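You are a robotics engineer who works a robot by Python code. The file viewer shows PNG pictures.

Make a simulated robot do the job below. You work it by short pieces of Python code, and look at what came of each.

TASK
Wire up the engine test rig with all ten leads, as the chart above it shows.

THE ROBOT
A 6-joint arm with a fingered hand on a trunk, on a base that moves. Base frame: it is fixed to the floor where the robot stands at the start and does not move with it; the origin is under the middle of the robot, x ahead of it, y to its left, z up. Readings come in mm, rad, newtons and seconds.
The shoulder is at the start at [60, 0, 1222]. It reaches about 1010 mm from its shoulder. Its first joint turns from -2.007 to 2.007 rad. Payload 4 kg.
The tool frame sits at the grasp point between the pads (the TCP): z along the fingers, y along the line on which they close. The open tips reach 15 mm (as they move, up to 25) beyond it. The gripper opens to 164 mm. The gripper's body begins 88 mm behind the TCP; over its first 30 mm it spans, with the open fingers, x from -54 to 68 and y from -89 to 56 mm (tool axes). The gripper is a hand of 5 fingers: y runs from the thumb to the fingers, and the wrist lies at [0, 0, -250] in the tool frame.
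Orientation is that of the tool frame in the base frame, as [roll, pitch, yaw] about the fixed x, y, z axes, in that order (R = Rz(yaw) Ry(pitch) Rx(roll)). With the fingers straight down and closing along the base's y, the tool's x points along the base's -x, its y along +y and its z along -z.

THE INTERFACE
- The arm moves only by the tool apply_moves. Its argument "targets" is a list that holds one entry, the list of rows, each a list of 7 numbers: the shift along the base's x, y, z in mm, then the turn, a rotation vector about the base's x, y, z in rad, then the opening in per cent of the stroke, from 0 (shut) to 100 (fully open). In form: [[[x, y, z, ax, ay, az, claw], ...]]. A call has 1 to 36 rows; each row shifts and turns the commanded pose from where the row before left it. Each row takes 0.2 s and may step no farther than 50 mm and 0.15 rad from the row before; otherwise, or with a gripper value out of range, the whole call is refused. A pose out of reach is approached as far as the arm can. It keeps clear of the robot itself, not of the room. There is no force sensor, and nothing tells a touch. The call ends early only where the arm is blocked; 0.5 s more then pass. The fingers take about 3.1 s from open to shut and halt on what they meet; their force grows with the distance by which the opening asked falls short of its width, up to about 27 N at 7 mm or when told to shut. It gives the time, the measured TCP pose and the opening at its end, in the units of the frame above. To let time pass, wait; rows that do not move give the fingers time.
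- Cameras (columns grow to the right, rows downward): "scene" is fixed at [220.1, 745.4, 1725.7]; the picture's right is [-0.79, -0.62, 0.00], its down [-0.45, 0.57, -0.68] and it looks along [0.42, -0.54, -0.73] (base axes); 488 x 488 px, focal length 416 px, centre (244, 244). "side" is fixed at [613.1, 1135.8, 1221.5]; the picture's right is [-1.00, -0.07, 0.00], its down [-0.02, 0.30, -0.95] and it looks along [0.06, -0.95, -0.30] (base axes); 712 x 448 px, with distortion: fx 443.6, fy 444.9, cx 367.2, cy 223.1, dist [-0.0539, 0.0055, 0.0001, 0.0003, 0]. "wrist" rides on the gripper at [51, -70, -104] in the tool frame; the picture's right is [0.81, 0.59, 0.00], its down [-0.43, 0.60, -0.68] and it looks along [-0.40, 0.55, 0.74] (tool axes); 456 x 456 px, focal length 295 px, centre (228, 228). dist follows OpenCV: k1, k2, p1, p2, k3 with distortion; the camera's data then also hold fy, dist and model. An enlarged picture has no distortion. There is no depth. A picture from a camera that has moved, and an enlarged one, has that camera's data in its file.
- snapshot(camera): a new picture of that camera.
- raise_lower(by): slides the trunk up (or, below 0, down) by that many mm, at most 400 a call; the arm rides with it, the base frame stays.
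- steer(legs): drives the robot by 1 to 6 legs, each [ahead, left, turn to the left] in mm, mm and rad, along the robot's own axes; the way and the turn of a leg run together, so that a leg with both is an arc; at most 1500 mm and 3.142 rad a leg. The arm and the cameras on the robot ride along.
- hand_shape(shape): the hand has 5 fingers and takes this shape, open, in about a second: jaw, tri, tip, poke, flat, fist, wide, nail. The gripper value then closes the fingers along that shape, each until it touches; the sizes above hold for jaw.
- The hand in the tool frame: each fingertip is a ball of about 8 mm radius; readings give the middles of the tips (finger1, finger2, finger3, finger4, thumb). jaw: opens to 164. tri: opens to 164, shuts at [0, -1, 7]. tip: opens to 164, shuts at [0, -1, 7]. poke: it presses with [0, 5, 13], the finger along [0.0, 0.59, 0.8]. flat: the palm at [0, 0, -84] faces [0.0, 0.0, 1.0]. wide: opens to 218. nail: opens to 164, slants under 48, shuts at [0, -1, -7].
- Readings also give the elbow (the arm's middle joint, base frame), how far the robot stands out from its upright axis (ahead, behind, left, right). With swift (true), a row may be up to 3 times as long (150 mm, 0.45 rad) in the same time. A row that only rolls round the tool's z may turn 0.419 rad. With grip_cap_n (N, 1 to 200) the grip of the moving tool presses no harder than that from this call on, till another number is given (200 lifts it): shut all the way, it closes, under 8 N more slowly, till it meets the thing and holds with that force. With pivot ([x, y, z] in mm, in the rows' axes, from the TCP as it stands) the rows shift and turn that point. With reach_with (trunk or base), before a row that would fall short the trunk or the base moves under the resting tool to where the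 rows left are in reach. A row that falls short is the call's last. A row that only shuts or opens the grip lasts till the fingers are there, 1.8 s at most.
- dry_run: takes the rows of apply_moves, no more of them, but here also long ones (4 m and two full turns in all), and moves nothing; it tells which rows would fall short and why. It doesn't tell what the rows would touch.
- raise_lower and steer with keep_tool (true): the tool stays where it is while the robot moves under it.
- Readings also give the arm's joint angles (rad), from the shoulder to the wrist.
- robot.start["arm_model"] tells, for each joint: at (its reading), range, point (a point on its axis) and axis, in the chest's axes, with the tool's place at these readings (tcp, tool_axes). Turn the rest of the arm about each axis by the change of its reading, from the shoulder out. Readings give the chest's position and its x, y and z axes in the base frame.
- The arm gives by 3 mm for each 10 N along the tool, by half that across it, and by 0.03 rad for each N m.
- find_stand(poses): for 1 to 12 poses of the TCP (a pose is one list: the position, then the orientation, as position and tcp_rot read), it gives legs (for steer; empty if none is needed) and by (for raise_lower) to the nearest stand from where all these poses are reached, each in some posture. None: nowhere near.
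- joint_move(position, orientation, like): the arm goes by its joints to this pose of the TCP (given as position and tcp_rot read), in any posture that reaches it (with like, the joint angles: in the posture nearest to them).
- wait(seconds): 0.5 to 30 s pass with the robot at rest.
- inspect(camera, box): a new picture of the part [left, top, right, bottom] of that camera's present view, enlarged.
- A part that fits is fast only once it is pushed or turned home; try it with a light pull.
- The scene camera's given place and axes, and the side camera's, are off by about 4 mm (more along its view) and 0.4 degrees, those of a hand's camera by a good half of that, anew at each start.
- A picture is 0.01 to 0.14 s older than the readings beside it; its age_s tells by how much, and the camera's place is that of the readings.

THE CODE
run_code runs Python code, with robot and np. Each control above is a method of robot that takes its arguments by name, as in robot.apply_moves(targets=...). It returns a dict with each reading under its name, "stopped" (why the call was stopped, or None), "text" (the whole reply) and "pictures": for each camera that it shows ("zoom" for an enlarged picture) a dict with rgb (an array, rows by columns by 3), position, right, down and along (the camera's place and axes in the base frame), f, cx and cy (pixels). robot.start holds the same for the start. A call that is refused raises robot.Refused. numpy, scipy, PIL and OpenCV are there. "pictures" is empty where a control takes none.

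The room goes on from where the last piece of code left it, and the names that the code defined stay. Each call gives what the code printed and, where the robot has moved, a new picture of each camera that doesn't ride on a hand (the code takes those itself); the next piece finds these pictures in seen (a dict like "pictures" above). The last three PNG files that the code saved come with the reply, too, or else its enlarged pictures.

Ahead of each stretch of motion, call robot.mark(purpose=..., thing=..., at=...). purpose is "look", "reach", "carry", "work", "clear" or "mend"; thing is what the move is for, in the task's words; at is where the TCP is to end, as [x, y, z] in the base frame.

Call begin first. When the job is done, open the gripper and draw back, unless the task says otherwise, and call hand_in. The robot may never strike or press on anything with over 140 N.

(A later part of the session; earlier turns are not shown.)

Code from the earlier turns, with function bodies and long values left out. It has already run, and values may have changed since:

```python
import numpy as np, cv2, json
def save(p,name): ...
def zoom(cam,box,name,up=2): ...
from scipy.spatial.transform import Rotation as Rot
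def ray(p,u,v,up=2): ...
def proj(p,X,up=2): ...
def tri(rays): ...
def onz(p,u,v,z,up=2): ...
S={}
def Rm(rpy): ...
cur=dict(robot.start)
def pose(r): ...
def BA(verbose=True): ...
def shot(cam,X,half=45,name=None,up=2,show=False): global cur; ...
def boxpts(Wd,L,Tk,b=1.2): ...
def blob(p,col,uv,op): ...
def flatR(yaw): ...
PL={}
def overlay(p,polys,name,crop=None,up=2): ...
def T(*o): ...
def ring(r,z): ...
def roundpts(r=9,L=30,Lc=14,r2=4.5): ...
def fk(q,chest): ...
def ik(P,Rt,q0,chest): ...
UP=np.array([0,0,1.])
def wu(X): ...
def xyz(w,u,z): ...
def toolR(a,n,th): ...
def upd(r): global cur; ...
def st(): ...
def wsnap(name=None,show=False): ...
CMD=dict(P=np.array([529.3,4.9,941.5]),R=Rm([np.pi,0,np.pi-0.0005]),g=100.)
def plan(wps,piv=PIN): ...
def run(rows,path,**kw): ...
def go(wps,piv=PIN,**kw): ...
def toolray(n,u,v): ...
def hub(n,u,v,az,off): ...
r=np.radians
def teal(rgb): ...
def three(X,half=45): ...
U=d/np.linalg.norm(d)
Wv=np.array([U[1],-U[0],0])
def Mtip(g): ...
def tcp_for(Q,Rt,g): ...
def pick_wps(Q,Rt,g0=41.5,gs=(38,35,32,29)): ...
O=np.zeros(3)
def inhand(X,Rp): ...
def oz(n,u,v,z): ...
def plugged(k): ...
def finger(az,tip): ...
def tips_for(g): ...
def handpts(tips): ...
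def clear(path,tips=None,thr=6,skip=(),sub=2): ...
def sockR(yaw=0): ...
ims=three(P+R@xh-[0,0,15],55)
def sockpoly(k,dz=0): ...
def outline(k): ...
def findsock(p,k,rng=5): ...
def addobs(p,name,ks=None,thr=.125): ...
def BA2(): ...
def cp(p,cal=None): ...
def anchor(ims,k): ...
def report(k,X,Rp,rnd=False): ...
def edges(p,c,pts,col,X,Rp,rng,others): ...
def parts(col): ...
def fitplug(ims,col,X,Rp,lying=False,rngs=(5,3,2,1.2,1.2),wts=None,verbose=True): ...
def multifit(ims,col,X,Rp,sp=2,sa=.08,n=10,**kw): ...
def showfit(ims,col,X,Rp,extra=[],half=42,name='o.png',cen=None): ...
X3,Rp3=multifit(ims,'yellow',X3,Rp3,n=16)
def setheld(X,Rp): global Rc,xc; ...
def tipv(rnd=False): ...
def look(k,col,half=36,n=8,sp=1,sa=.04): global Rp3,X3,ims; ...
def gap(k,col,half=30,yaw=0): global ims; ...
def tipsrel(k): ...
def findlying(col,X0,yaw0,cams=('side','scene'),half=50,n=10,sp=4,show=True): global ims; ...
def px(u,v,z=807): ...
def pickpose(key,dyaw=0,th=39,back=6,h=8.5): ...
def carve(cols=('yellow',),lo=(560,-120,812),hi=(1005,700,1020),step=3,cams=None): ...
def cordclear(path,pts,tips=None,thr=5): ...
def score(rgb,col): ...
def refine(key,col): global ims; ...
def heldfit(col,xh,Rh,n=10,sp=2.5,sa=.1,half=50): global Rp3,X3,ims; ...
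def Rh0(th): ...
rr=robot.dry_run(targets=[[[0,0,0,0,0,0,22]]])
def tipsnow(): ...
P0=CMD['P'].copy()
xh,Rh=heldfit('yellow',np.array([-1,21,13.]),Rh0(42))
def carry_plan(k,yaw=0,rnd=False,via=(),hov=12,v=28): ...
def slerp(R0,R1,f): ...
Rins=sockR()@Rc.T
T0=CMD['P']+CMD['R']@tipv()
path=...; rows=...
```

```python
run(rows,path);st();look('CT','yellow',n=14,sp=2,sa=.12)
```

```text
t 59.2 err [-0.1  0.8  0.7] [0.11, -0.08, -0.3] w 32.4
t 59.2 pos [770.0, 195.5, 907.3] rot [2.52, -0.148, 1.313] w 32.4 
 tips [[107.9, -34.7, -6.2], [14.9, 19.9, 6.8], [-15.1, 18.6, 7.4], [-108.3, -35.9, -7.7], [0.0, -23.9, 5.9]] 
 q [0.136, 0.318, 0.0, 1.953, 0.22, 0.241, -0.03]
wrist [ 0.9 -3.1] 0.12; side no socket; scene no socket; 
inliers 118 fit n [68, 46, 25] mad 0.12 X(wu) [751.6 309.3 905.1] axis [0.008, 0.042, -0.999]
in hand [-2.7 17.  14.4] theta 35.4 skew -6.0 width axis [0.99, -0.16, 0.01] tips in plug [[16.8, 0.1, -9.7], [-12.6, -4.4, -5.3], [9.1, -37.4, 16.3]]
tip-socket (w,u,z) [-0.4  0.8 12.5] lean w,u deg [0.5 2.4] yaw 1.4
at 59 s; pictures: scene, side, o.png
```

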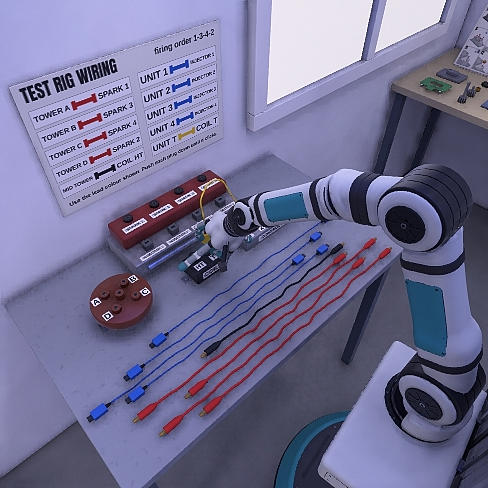

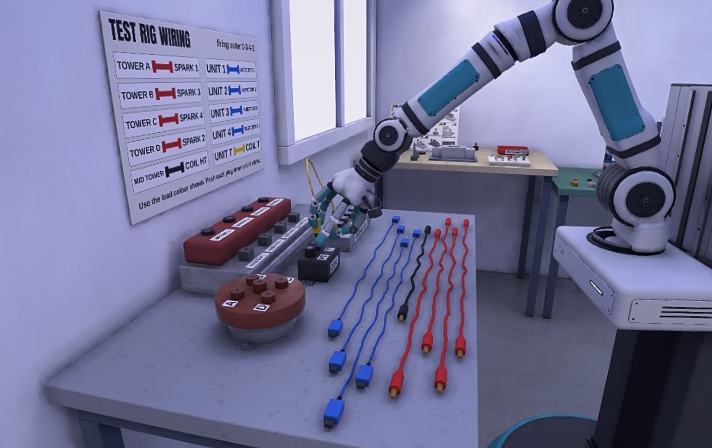

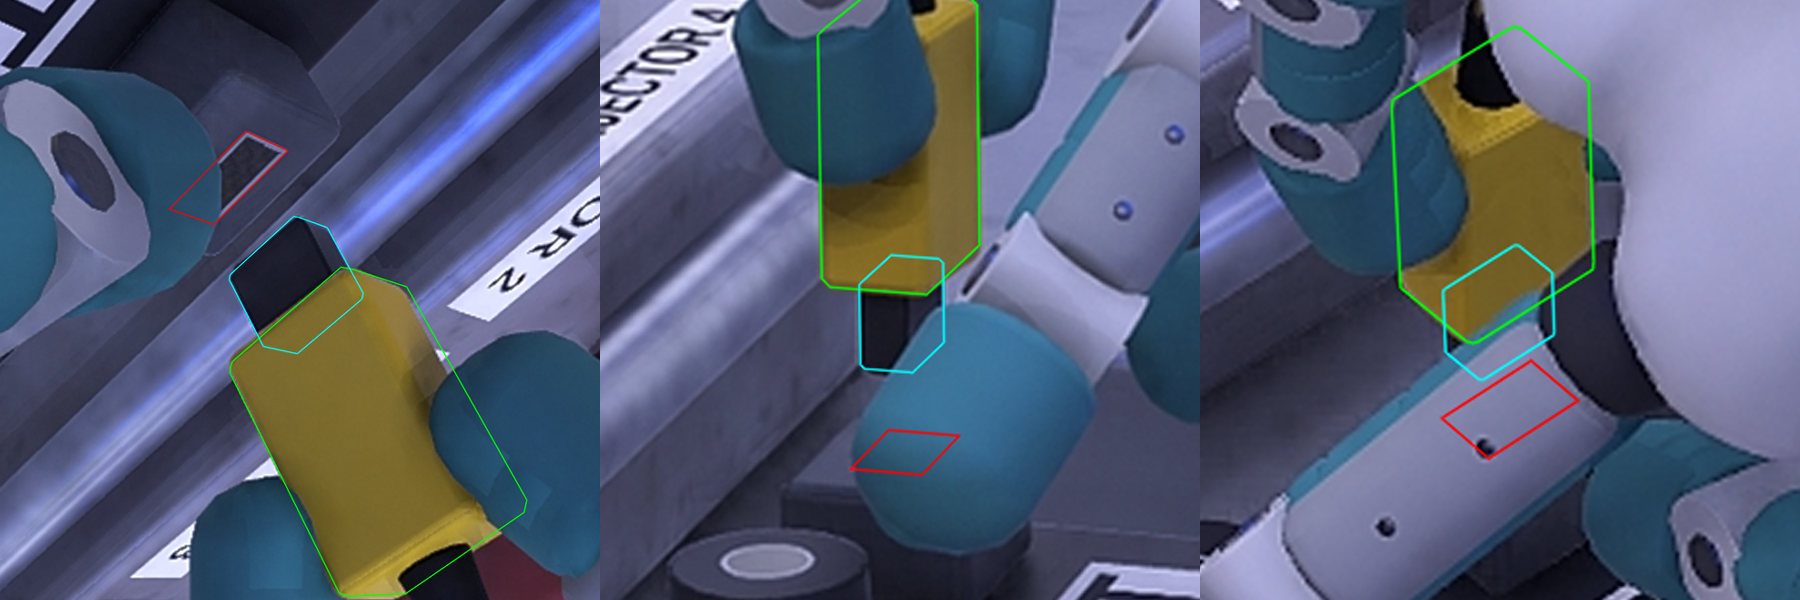

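```python
def insert(k,yaw=0,rnd=False,depth=7):
    setheld(X3,Rp3)
    if rnd: Rins=Rot.from_rotvec(np.cross(Rp3[:,2],-UP)).as_matrix()@CMD['R']
    else: Rins=sockR(yaw)@Rc.T
    robot.mark(purpose='work',thing='push plug into '+NAME[k],at=(S[k]-[0,0,11]-Rins@tipv(rnd)).round(0).tolist())
    go([(S[k]+[0,0,4],Rins,None,5),(S[k]+[0,0,1],Rins,None,3),(S[k]-[0,0,depth],Rins,None,2.8)],tipv(rnd))
NAME={'UT':'UNIT T','CT':'COIL T','HT':'COIL HT','M':'MID TOWER',**{k:'TOWER '+k for k in'ABCD'},**{'U%d'%i:'UNIT %d'%i for i in range(1,5)},**{'I%d'%i:'INJECTOR %d'%i for i in range(1,5)},**{'S%d'%i:'SPARK %d'%i for i in range(1,5)}}
print(addobs(ims[0],'w5',['CT'],.11))
insert('CT');st();look('CT','yellow');tipsrel('CT')
```

```text
['CT']
t 61.0 err [0.5 0.4 1.2] [0.26, -0.43, -0.09] w 32.8
t 61.0 pos [771.4, 195.9, 888.3] rot [2.519, -0.109, 1.292] w 32.8 
 tips [[107.9, -34.7, -6.2], [15.3, 20.4, 6.7], [-15.4, 20.1, 6.8], [-108.3, -35.9, -7.7], [0.0, -23.9, 5.9]] 
 q [0.112, 0.349, 0.0, 1.957, -0.051, 0.202, 0.248]
wrist [-1.1 -2.3] 0.13; side [-0.4  0.1] 0.11; scene no socket; 
inliers 99 fit n [50, 48, 20] mad 0.2 X(wu) [752.5 309.8 889.1] axis [-0.031, -0.003, -1.0]
in hand [-2.  18.3 11.9] theta 37.4 skew -6.6 width axis [0.98, -0.18, 0.01] tips in plug [[16.6, 0.8, -7.4], [-13.5, -3.6, -3.6], [9.6, -36.2, 20.5]]
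tip-socket (w,u,z) [-0.5 -0.  -3.6] lean w,u deg [-1.8 -0.2] yaw 1.4
tips rel [[-39.5, 116.8, 19.3], [1.0, 16.8, 30.7], [-2.9, -13.5, 27.1], [-67.4, -96.4, -3.7], [-36.7, 8.8, 4.0]]
at 61 s; pictures: scene, side, o.png
```

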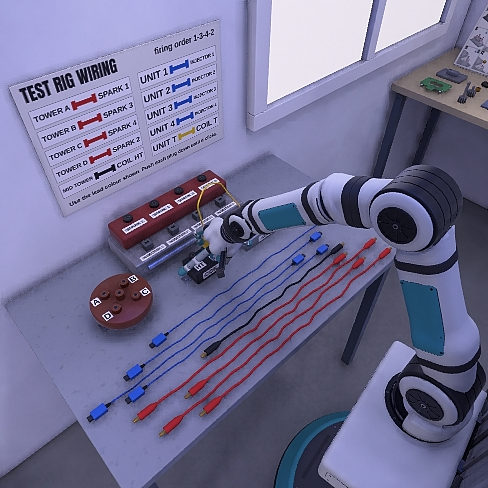

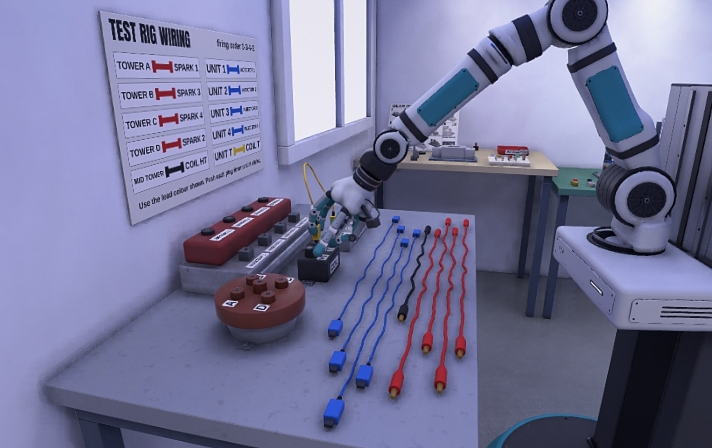

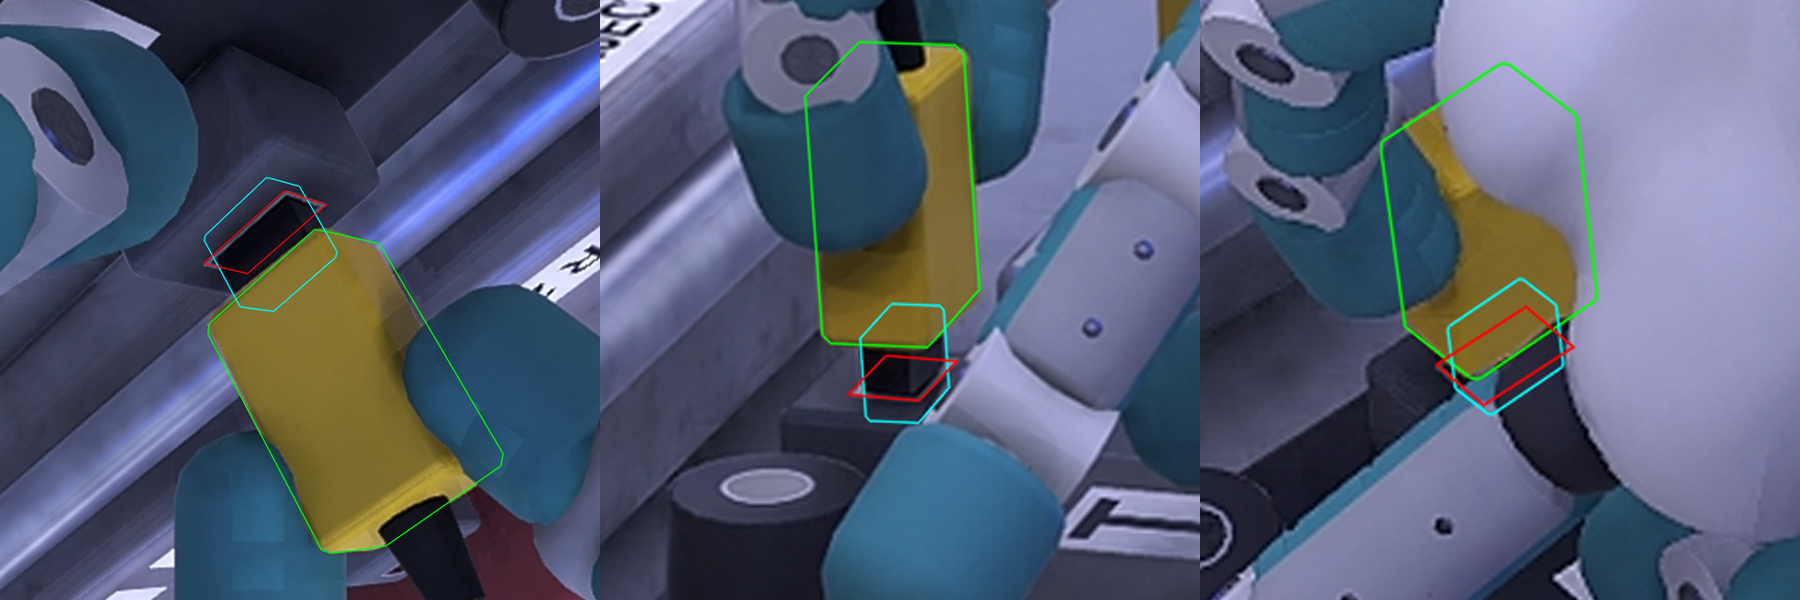

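```python
go([(CMD['P']+[0,0,-1.5],None,16,3),(CMD['P']+[0,0,-3]-.5*Wv,None,16,3)],O,grip_cap_n=10);st();look('CT','yellow');tipsrel('CT')
```

```text
t 61.8 err [-0.  -0.4  2.1] [0.26, -0.43, -0.09] w 32.8
t 61.8 pos [770.4, 195.2, 886.2] rot [2.519, -0.109, 1.292] w 32.8 
 tips [[105.4, -34.3, -3.6], [15.7, 14.1, 5.3], [-15.6, 16.3, 4.6], [-104.1, -33.8, -2.9], [-0.5, -14.2, 1.2]] 
 q [0.11, 0.353, 0.0, 1.962, -0.054, 0.195, 0.253]
wrist [ 0.5 -1.9] 0.1; side [0.1 0.3] 0.12; scene no socket; 
inliers 65 fit n [33, 37, 5] mad 0.22 X(wu) [748.6 309.7 886.8] axis [0.093, -0.04, -0.995]
in hand [-1.6 15.7 10.3] theta 30.0 skew -7.8 width axis [0.98, -0.19, 0.05] tips in plug [[17.1, -1.4, -5.8], [-14.1, -4.3, -3.3], [6.4, -29.8, 6.9]]
tip-socket (w,u,z) [-1.1 -1.  -5.7] lean w,u deg [ 5.3 -2.3] yaw 0.6
tips rel [[-38.9, 113.5, 15.0], [-5.7, 17.3, 26.2], [-8.1, -14.0, 24.6], [-63.2, -93.3, -8.0], [-32.7, 5.8, 11.3]]
at 64 s; pictures: scene, side, o.png
```

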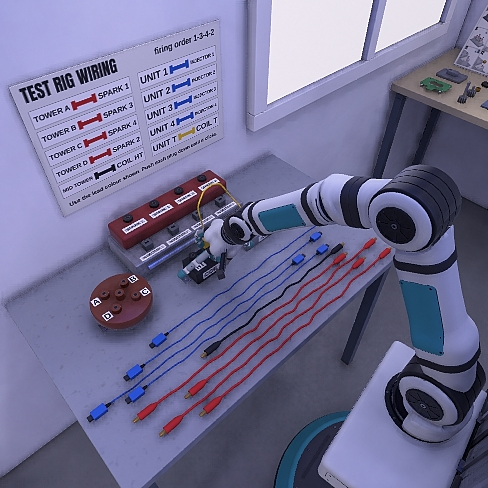

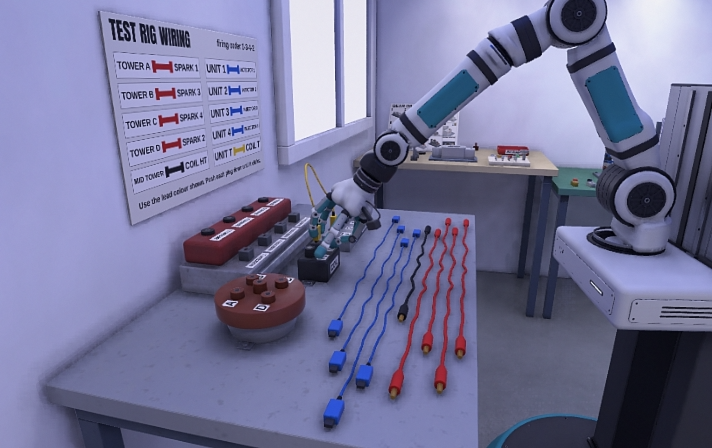

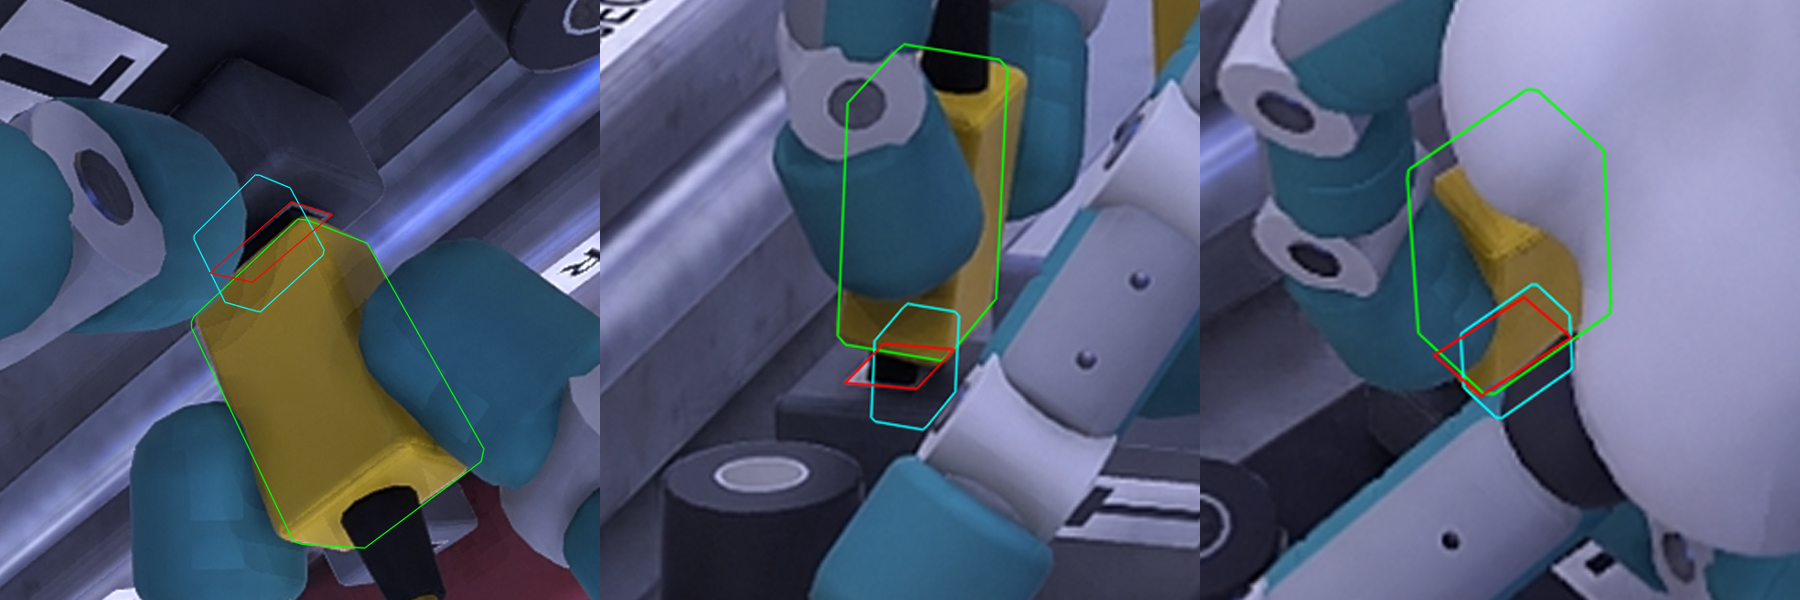

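```python
def pressR(yaw=0,th=35):
    Rs=sockR(yaw);return toolR(Rs[:,2],Rs[:,1],r(th))
def to_shoulders(k,yaw=0,th=35,dz=-2.5,dn=0,toph=37.5):
    Rk=pressR(yaw,th);n=sockR(yaw)[:,1];top=S[k]+[0,0,toph];P0=CMD['P'];R0=CMD['R']
    return [(P0+[0,0,dz]+dn*n,R0,24,10),(P0+[0,0,dz-1.5]+(dn-3)*n,R0,32,10),(tcp_for(top+[0,0,-2],Rk,33),Rk,33,8),(tcp_for(top+[0,0,12],Rk,33),Rk,32,8),
      (tcp_for(top+[0,0,12],Rk,26),Rk,26,10),(tcp_for(top+[0,0,12],Rk,20),Rk,20,10),(tcp_for(top+[0,0,12],Rk,14),Rk,14,10),(tcp_for(top+[0,0,11]+.5*n,Rk,10),Rk,9,10)]
rows,path=plan(to_shoulders('CT'),O);print(clear(path,None,3))
run(rows,path,grip_cap_n=8);st();tipsrel('CT');gap('CT','yellow',half=40)
Xf,Rf=multifit(ims,'yellow',S['CT']+[0,0,21],sockR(),n=6);report('CT',Xf,Rf)
```

```text
{'coil/f5.7': (-3.1, 1)}
t 66.2 err [0.7 1.1 0.1] [-0.04, 0.14, -0.24] w 21.3
t 66.2 pos [778.0, 191.2, 912.7] rot [2.533, 0.001, 1.409] w 21.3 
 tips [[113.4, -36.0, -11.1], [9.9, 13.0, 5.6], [-11.2, 13.8, 6.0], [-112.9, -37.5, -10.1], [0.3, -17.8, 6.0]] 
 q [0.112, 0.33, 0.0, 1.904, -0.091, 0.298, 0.127]
tips rel [[-49.3, 114.8, 35.5], [0.0, 11.1, 49.9], [0.8, -10.0, 50.0], [-50.9, -111.5, 34.0], [-25.0, 1.6, 32.0]]
wrist [-1.2 -2.4] 0.13; 
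gap 5.5 per cam [(5.5, 21), (6.5, 17), (3.5, 2)]
inliers 122 fit n [50, 72, 12] mad 0.09 X(wu) [751.3 308.2 887.4] axis [0.045, 0.043, -0.998]
tip-socket (w,u,z) [ 0.3 -0.4 -5.2] lean w,u deg [2.6 2.5] yaw 3.6
at 67 s; pictures: scene, side, o.png
```

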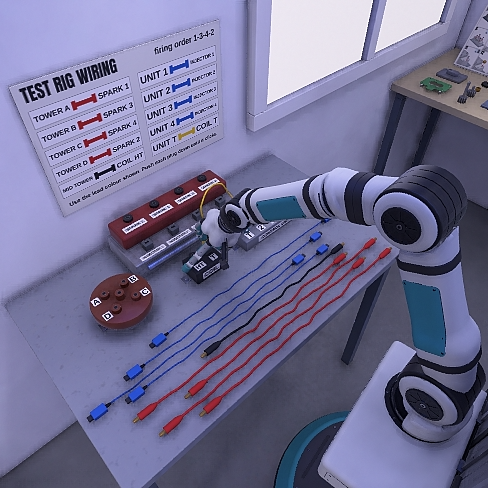

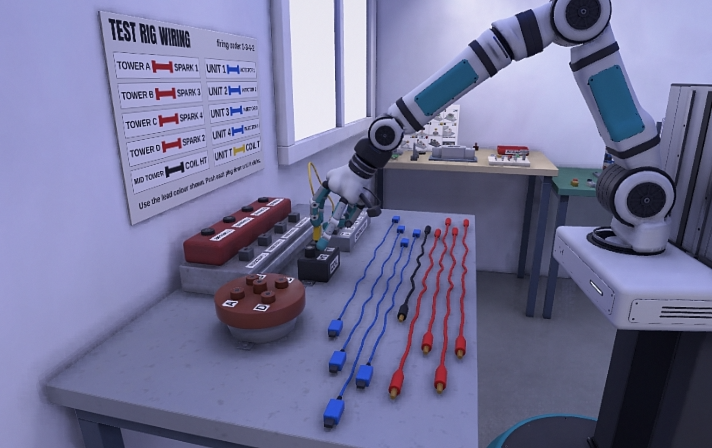

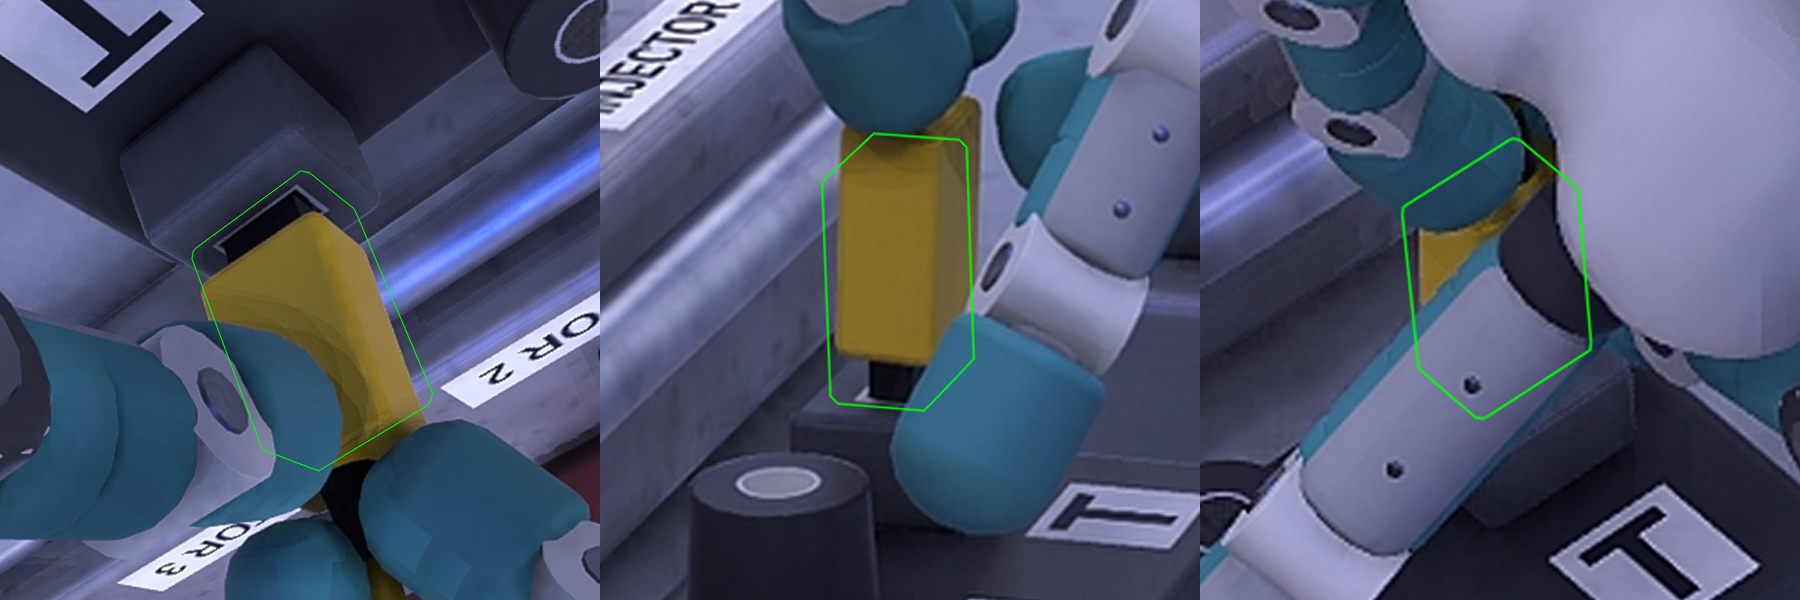

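```python
def press(yaw=0,d0=(0,0),down=15,drift=-2):
    n=sockR(yaw)[:,1];P0=CMD['P']+d0[0]*Wv+d0[1]*U
    go([(P0+[0,0,-3],None,None,3),(P0+[0,0,-down]+drift*n,None,None,2.5),(P0+[0,0,-down-.5]+(drift-1)*n,None,None,2)],O)
press(d0=(1.2,1.0));st();tipsrel('CT');gap('CT','yellow',half=40)
Xf,Rf=multifit(ims[1:],'yellow',S['CT']+[0,0,18],sockR(),n=6);report('CT',Xf,Rf)
```

```text
t 68.8 err [1.1 0.3 7.5] [-0.02, -0.85, -0.13] w 15.3
t 68.8 pos [776.7, 191.6, 904.6] rot [2.516, -0.002, 1.411] w 15.3 
 tips [[114.0, -37.1, -10.9], [10.3, 13.4, 7.8], [-10.9, 14.0, 7.1], [-111.2, -36.9, -11.0], [0.2, -15.9, 7.0]] 
 q [0.108, 0.342, 0.0, 1.923, -0.112, 0.255, 0.15]
tips rel [[-51.4, 115.5, 26.3], [0.2, 11.7, 40.5], [0.3, -9.5, 41.4], [-51.8, -109.7, 26.0], [-24.0, 1.7, 24.0]]
wrist no socket; 
gap 0.0 per cam [(-3.0, 10), (0.0, 54), (0.0, 14)]
inliers 82 fit n [69, 24] mad 0.05 X(wu) [752.1 311.1 882. ] axis [0.043, -0.145, -0.988]
tip-socket (w,u,z) [  1.   -2.5 -10.4] lean w,u deg [ 2.5 -8.3] yaw 3.4
at 69 s; pictures: scene, side, o.png
```

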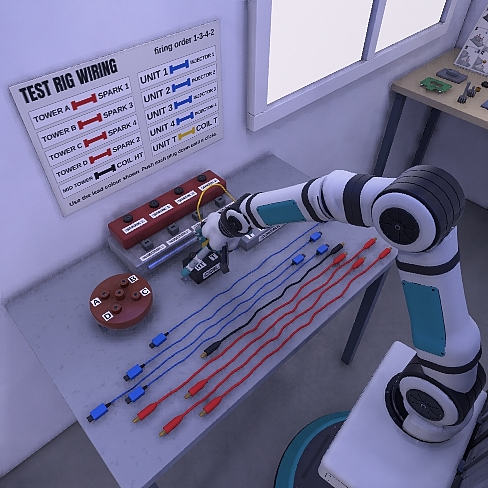

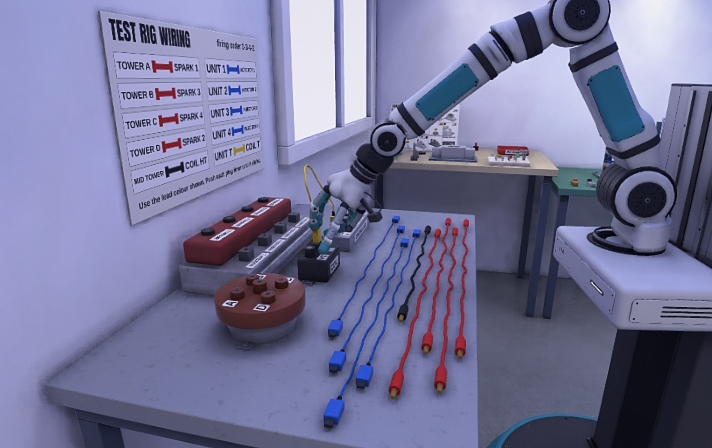

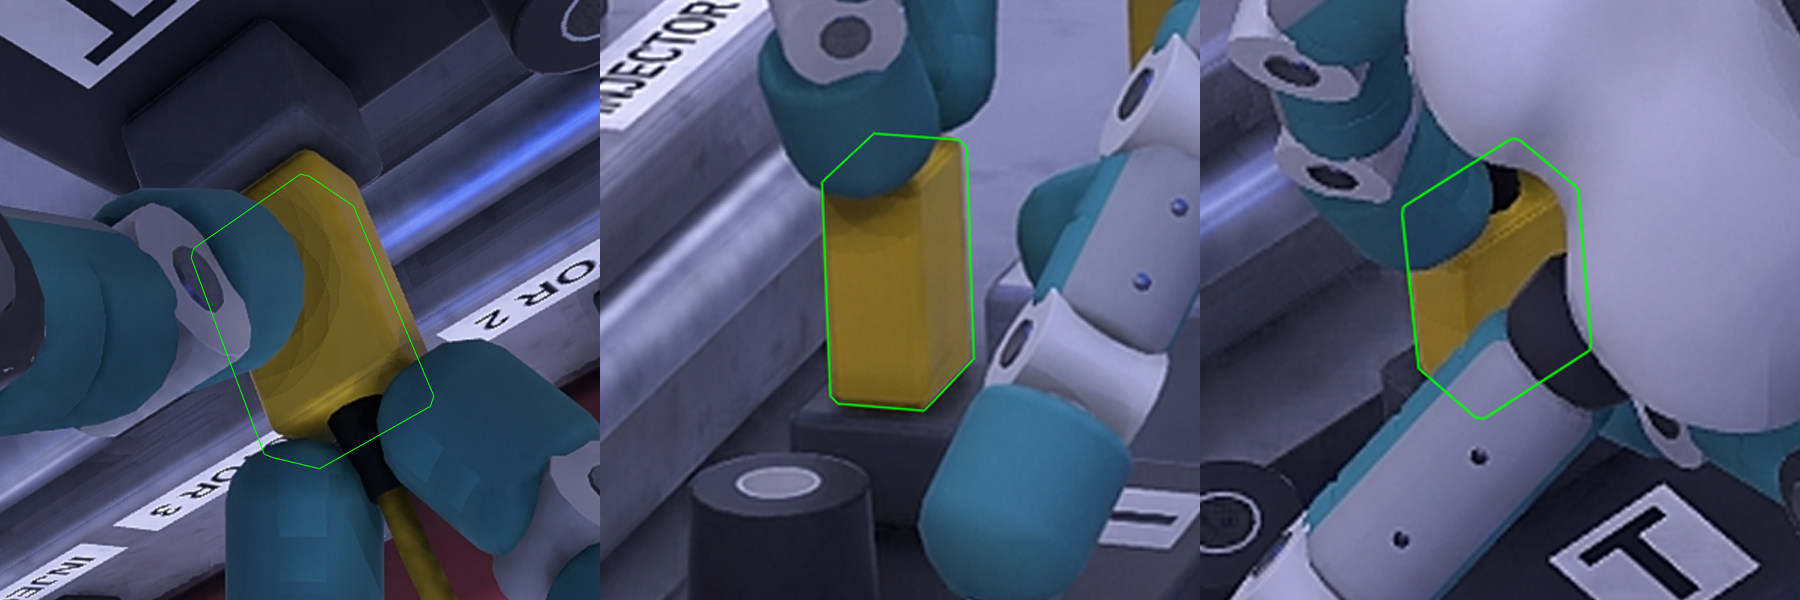

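```python
plugged('CT')
for k in['B1r','B2r','B3r','B4r','B1l','B2l','B3l','B4l']:
    X,yaw=PL[k];PL[k]=findlying('blue',X,yaw,show=False,n=2,sp=1);print(k,round(np.degrees(PL[k][1]),1))
def leave_wps(yaw=0,up=55,back=60):
    n=sockR(yaw)[:,1];P0=CMD['P'].copy()
    return [(P0+[0,0,13],None,None,7),(P0+[0,0,19],None,22,6),(P0+[0,0,28]-20*n,None,32,14),(P0+[0,0,up]-back*n,None,36,25)]
def chain(*segs):
    "segs: (wps,piv); plans them one after the other"
    keep=dict(CMD);rows=[];path=[]
    for wps,piv in segs:
        a,b=plan(wps,piv);rows+=a;path+=b;CMD['P'],CMD['R'],CMD['g']=b[-1]
    CMD.update(keep);return rows,path
CY=carve()['yellow']
Q,Rt=pickpose('B1r',0,39,7,8.5)
rows,path=chain((leave_wps(),O),([(xyz(630,90,915),slerp(CMD['R'],Rt,.45),36,36),(Q+[0,0,70]+20*U,Rt,36,32),(Q+[0,0,32],Rt,36,22)],Mtip(36)))
print(len(rows),clear(path,None,10),cordclear(path[8:],CY),robot.dry_run(targets=[rows])['text'][:30])
```

```text
inliers 74 fit n [67, 29] mad 0.3 X(wu) [631.4 -82.9 807.5] axis [-0.016, -0.999, -0.031]
B1r -100.0
inliers 156 fit n [66, 103] mad 0.19 X(wu) [602.6   3.  805.6] axis [0.021, -1.0, -0.02]
B2r -97.9
inliers 155 fit n [67, 105] mad 0.17 X(wu) [575.9 111.5 805.7] axis [0.016, -1.0, -0.011]
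B3r -98.1
inliers 148 fit n [64, 104] mad 0.13 X(wu) [553.6  29.1 805.7] axis [0.016, -1.0, -0.012]
B4r -98.1
inliers 196 fit n [84, 119] mad 0.19 X(wu) [633.8 563.8 805.6] axis [-0.051, 0.999, 0.013]
B1l 83.9
inliers 202 fit n [89, 124] mad 0.21 X(wu) [602.7 655.7 805.4] axis [-0.007, 1.0, 0.018]
B2l 81.4
inliers 206 fit n [98, 130] mad 0.18 X(wu) [576.  764.4 805.6] axis [-0.006, 1.0, 0.016]
B3l 81.3
inliers 196 fit n [88, 125] mad 0.18 X(wu) [553.9 681.7 805.7] axis [-0.005, 1.0, 0.017]
B4l 81.3
25 {'pCT/f2.7': (-1.6, 0), 'pCT/f3.7': (-1.6, 0), 'pCT/f5.7': (8.8, 0), 'rCT/f2.7': (-2.8, 0), 'rCT/f3.7': (-4.7, 1)} {} every row is in reach
fingerti
at 69 s; pictures: scene, side, 239_zoom.png, 240_zoom.png, 241_zoom.png
```

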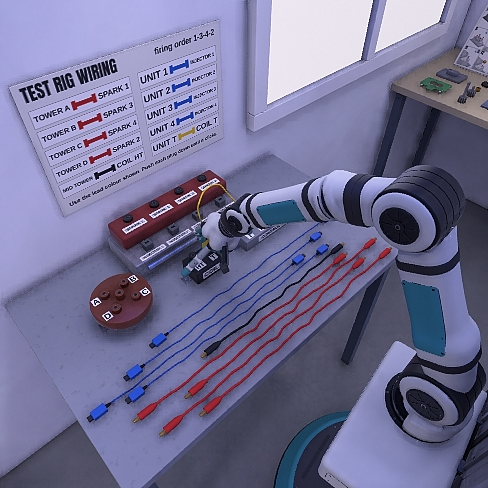

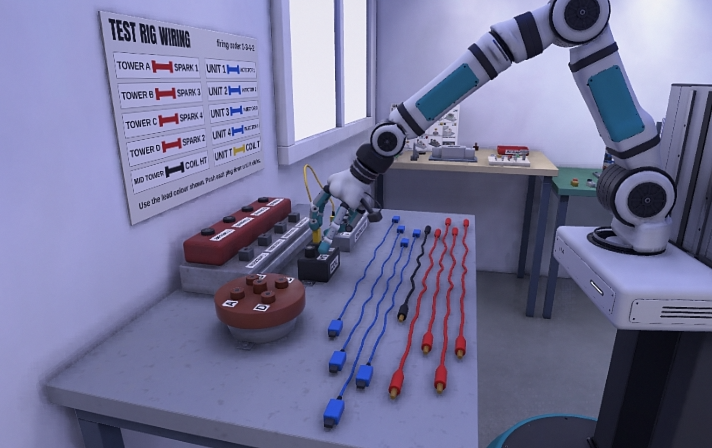

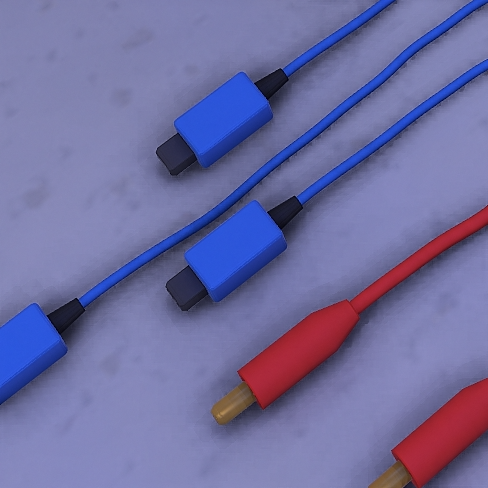

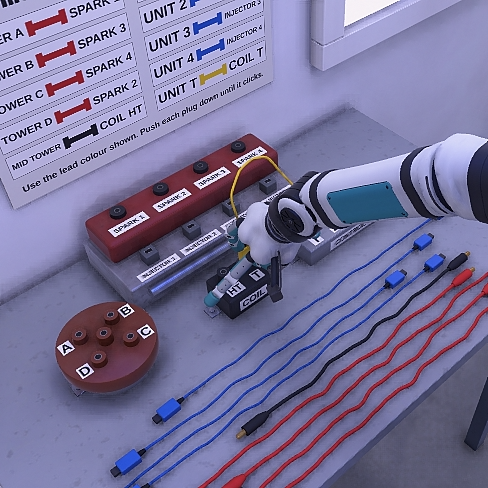

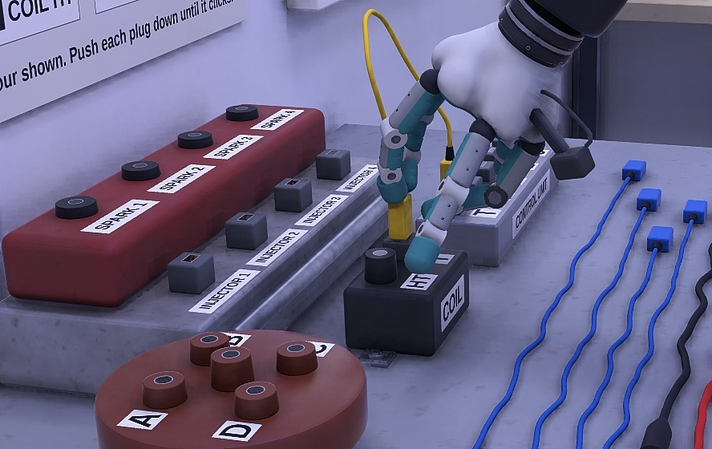

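```python
def run2(rows,path,n1,k,thing,at,**kw):
    robot.mark(purpose='clear',thing='plug in '+NAME[k],at=path[n1-1][0].round(0).tolist());run(rows[:n1],path[:n1],**kw)
    robot.mark(purpose='reach',thing=thing,at=at.round(0).tolist());run(rows[n1:],path[n1:])
run2(rows,path,len(plan(leave_wps(),O)[0]),'CT','blue lead 1, right plug',tcp_for(Q,Rt,28))
refine('B1r','blue')
def seated(k,col,yaw=0):
    im=[shot(c,S[k]+[0,0,16],45) for c in('side','scene')]
    X,Rp=multifit(im,col,S[k]+[0,0,16],sockR(yaw),n=3,sp=1.5,sa=.04);print(k,end=' ');report(k,X,Rp,col in('red','black'));return im
seated('CT','yellow');
```

```text
t 70.9 err [-0.6 -0.6  1.3] [0.09, -0.17, -0.3] w 53.3
t 75.0 err [-1.3 -0.3  0.7] [-0.04, -0.05, -0.39] w 59.5
inliers 72 fit n [89] mad 0.15 X(wu) [632.1 -87.8 806.1] axis [-0.032, -0.999, -0.0]
  wrist only [632.1 -87.8 806.1] -100.8
inliers 165 fit n [92, 65, 27] mad 0.17 X(wu) [632.1 -88.  805.8] axis [-0.023, -1.0, -0.019]
  moved [ 0.7 -5.2 -1.7] -100.3
inliers 154 fit n [82, 74] mad 0.11 X(wu) [752.4 309.6 881.7] axis [-0.011, 0.023, -1.0]
CT tip-socket (w,u,z) [ -0.2   0.5 -10.9] lean w,u deg [-0.7  1.3] yaw 2.7
at 75 s; pictures: scene, side, o.png
```

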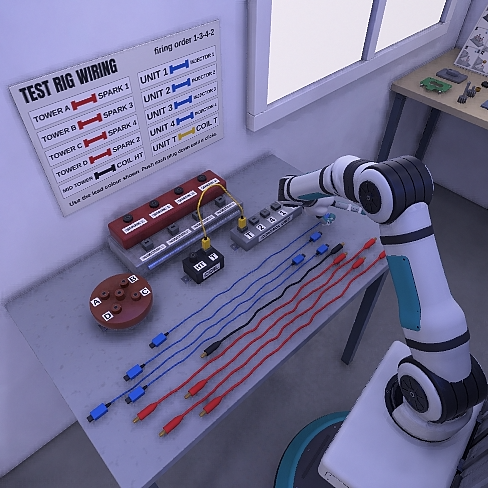

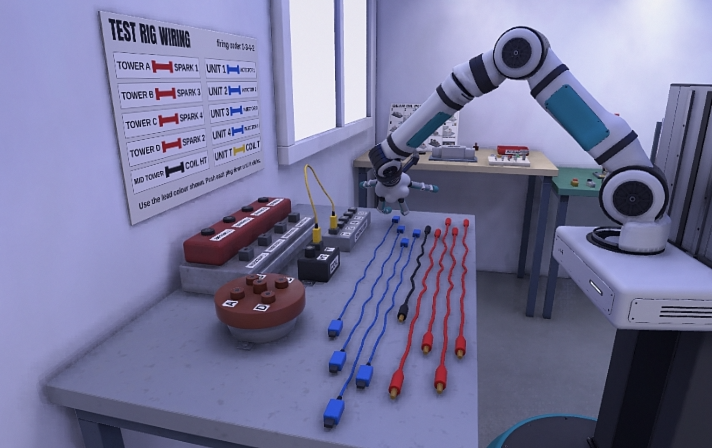

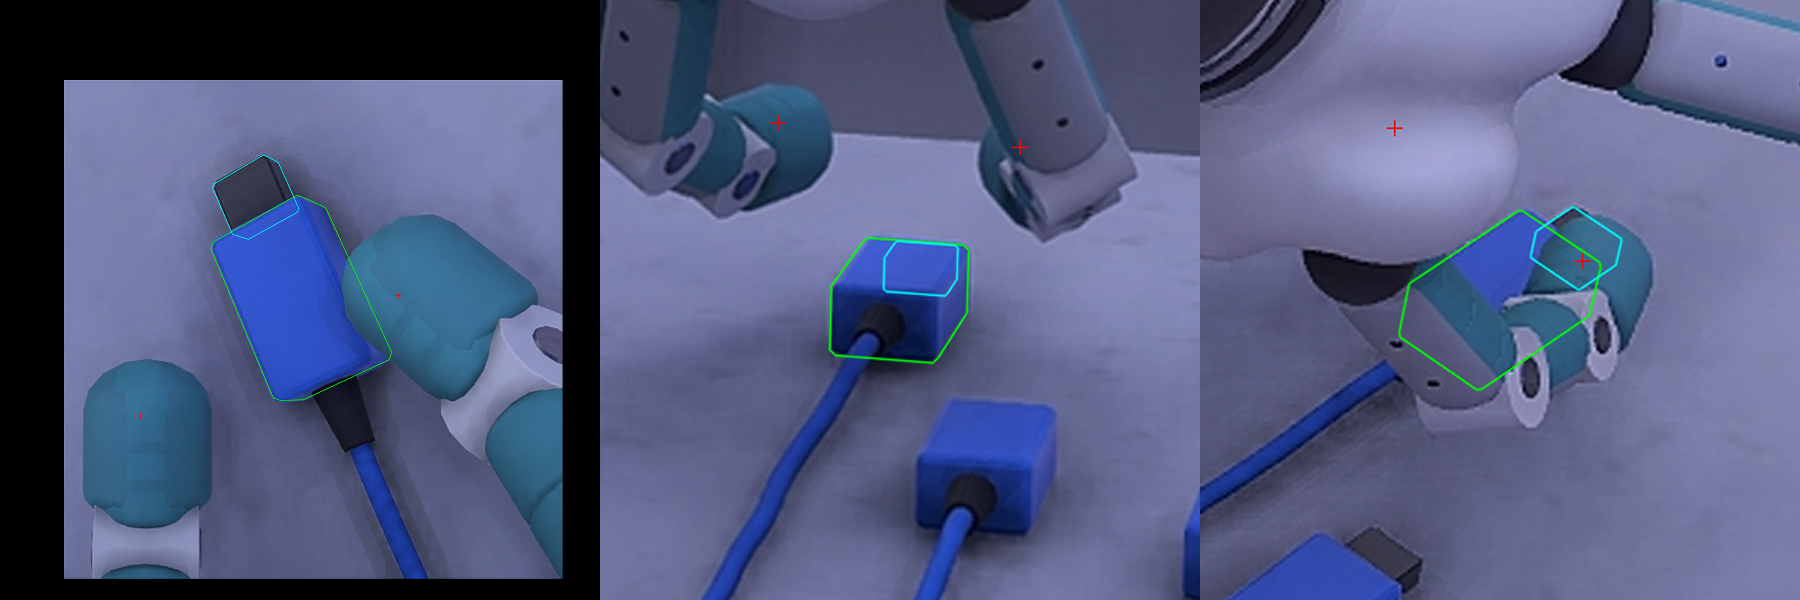

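```python
def lyingclear(path,skip,thr=3):
    out={}
    for k,(X,yaw) in PL.items():
        if k in skip or k in DONE: continue
        Rp=flatR(yaw);rnd=k[0] in 'RK';c=X if (not rnd or k in REF) else X-16*Rp[:,2]
        for i,(P,R,g) in enumerate(path):
            q,rad,nm=handpts(tips_for(g));L=(q@R.T+P-c)@Rp;e=np.abs(L)-([8.5,8.5,28] if rnd else [10,7,16]);d=np.linalg.norm(np.maximum(e,0),axis=1)+np.minimum(e.max(1),0)-rad;j=d.argmin()
            if d[j]<thr and (k not in out or d[j]<out[k][0]): out[k]=(round(float(d[j]),1),nm[j],i)
    return out
DONE={'Yl','Yr'};REF=set()
def grab(key,col,dyaw=0,th=39,back=7,h=8,g0=35,gc=28,gp=19,off=(0,0),lift=22,dry=False):
    global xh,Rh
    Q,Rt=pickpose(key,dyaw,th,back,h);e=pose(cur)[0]-CMD['P'];Q=Q-[e[0],e[1],0]+off[0]*Wv+off[1]*U
    wps=[(tcp_for(Q+[0,0,14],Rt,g0),Rt,g0,14),(tcp_for(Q+[0,0,2.5],Rt,g0),Rt,g0,7),(tcp_for(Q+[0,0,.7],Rt,g0-3),Rt,g0-3,7),(tcp_for(Q,Rt,gc+1),Rt,gc+1,7),(tcp_for(Q,Rt,gc-1),Rt,gc-2,7),(tcp_for(Q,Rt,gc-2),Rt,gp+3,7),(None,None,gp,7)]
    rows,path=plan(wps,O);print('clear',clear(path,None,3,skip=('table',)),lyingclear(path[:5],[key]))
    if dry: return
    robot.mark(purpose='reach',thing=LEAD[key],at=path[-1][0].round(0).tolist())
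    run(rows,path,grip_cap_n=8)
    robot.mark(purpose='carry',thing=LEAD[key]+' to '+NAME[DEST[key]],at=(S[DEST[key]]+[0,0,20]).round(0).tolist())
    P0=CMD['P'].copy();go([(P0+[0,0,4],None,None,4),(P0+[0,0,lift],None,None,10)],O);print(cur['fingertips']);DONE.add(key)
    xh,Rh=heldfit(col,np.array([0,20,14.]),Rot.from_rotvec([0,0,0]).as_matrix()@Rh0(th-3),n=10);setheld(X3,Rp3)
LEAD={k:{'B':'blue','R':'red','K':'black','Y':'yellow'}[k[0]]+' lead plug' for k in PL}
DEST={'B1r':'U3','B1l':'I3'}
grab('B1r','blue')
```

```text
clear {} {}
t 79.9 err [-0.9  0.1  0.3] [-0.04, -0.05, -0.03] w 34.9
t 80.9 err [0.2 0.4 1. ] [-0.04, -0.05, -0.03] w 34.9
[[89.1, -28.9, 4.6], [16.3, 15.7, 4.7], [-17.0, 17.2, 4.9], [-93.6, -30.9, 3.6], [-0.3, -18.1, 3.4]]
inliers 82 fit n [55, 24, 18] mad 0.14 X(wu) [633.6 -90.9 833.3] axis [0.022, -0.999, 0.024]
in hand [-0.2 14.4 13.8] theta 40.3 skew -2.6 width axis [1.0, -0.05, 0.02] tips in plug [[16.2, -4.4, -8.5], [-17.1, -4.1, -7.8], [1.4, -31.5, 13.2]]
at 81 s; pictures: scene, side, o.png
```

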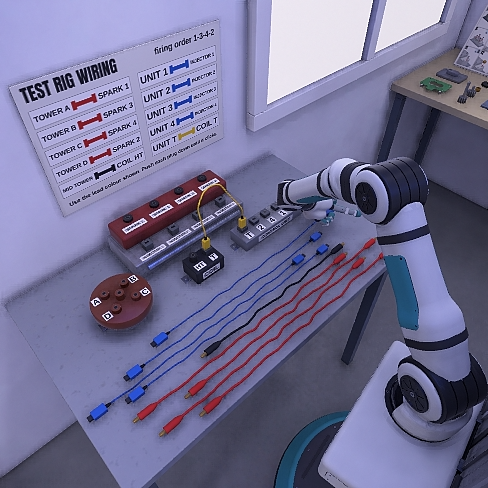

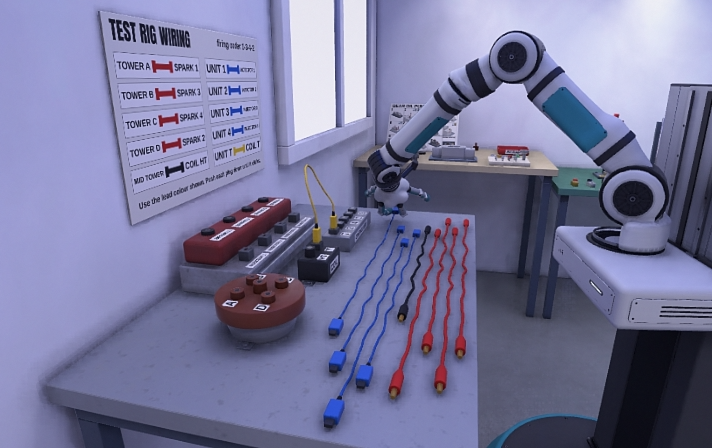

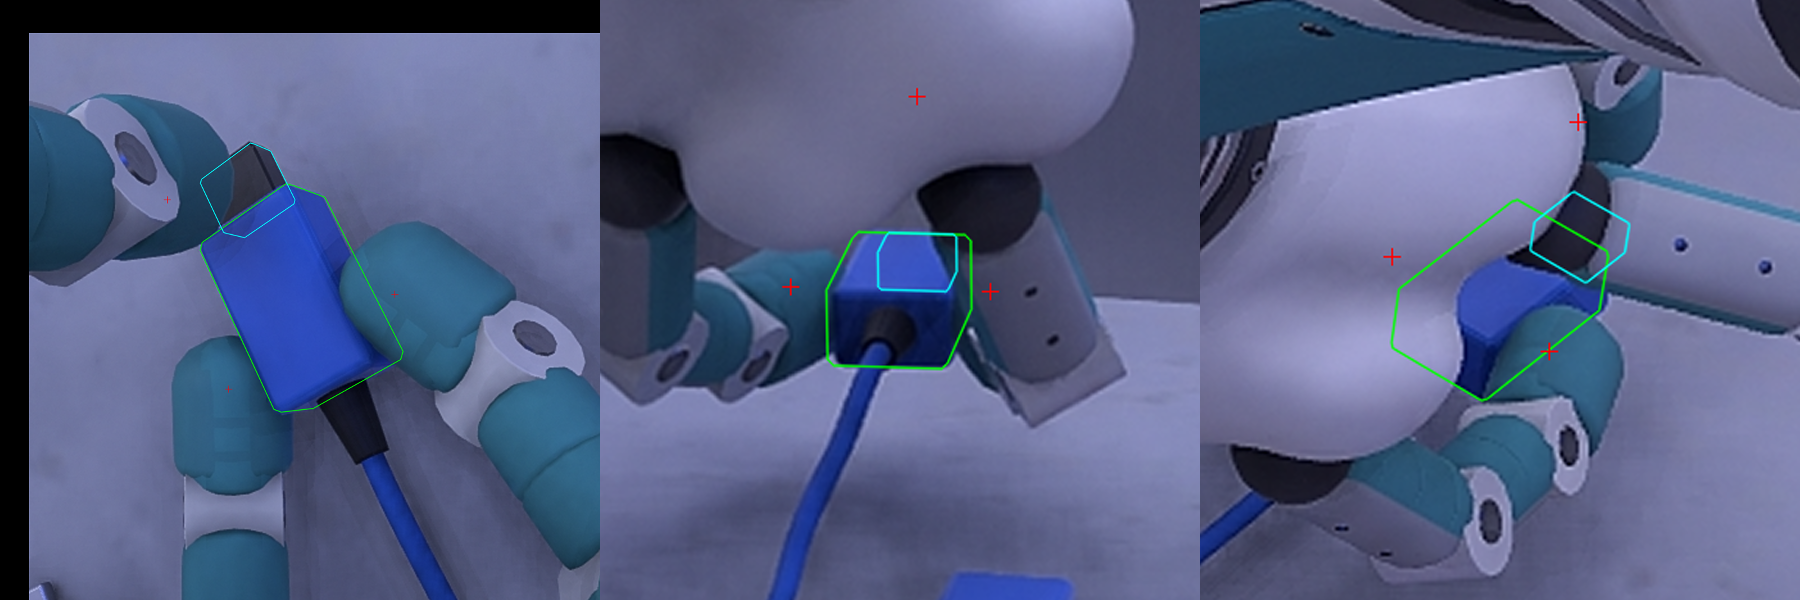

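```python
Rins=sockR()@Rc.T;T0=CMD['P']+CMD['R']@tipv()
rows,path=carry_plan('U3',via=[(xyz(645,-125,865),slerp(CMD['R'],Rins,.3),None,22),(xyz(690,-88,885),slerp(CMD['R'],Rins,.9),None,25)])
run(rows,path);st();look('U3','blue',n=12,sp=2,sa=.1)
```

```text
21 rows; path {} | at catch {}
every row is in reach
t 85.6 err [-0.5  0.9  1.1] [-0.07, 0.08, -0.22] w 34.6
t 85.6 pos [722.1, -134.9, 894.6] rot [2.438, -0.043, 1.381] w 34.6 
 tips [[89.1, -28.9, 4.6], [14.6, 14.8, 5.2], [-17.0, 17.2, 4.9], [-93.6, -30.9, 3.6], [-0.3, -18.1, 3.4]] 
 q [0.738, 0.548, 0.0, 1.665, 0.901, 0.483, -1.255]
wrist [ 1.3 -1.2] 0.12; side no socket; scene [-0.  -0.1] 0.13; 
inliers 143 fit n [53, 63, 52] mad 0.12 X(wu) [751.5 -21.9 893.9] axis [-0.071, -0.023, -0.997]
in hand [-1.4 12.7 11.6] theta 44.3 skew -3.9 width axis [0.99, -0.14, -0.05] tips in plug [[15.8, -0.9, -7.2], [-15.7, -3.7, -6.9], [6.0, -27.2, 15.5]]
tip-socket (w,u,z) [-4.3 -1.  13.2] lean w,u deg [-4.1 -1.3] yaw 6.2
at 86 s; pictures: scene, side, o.png
```

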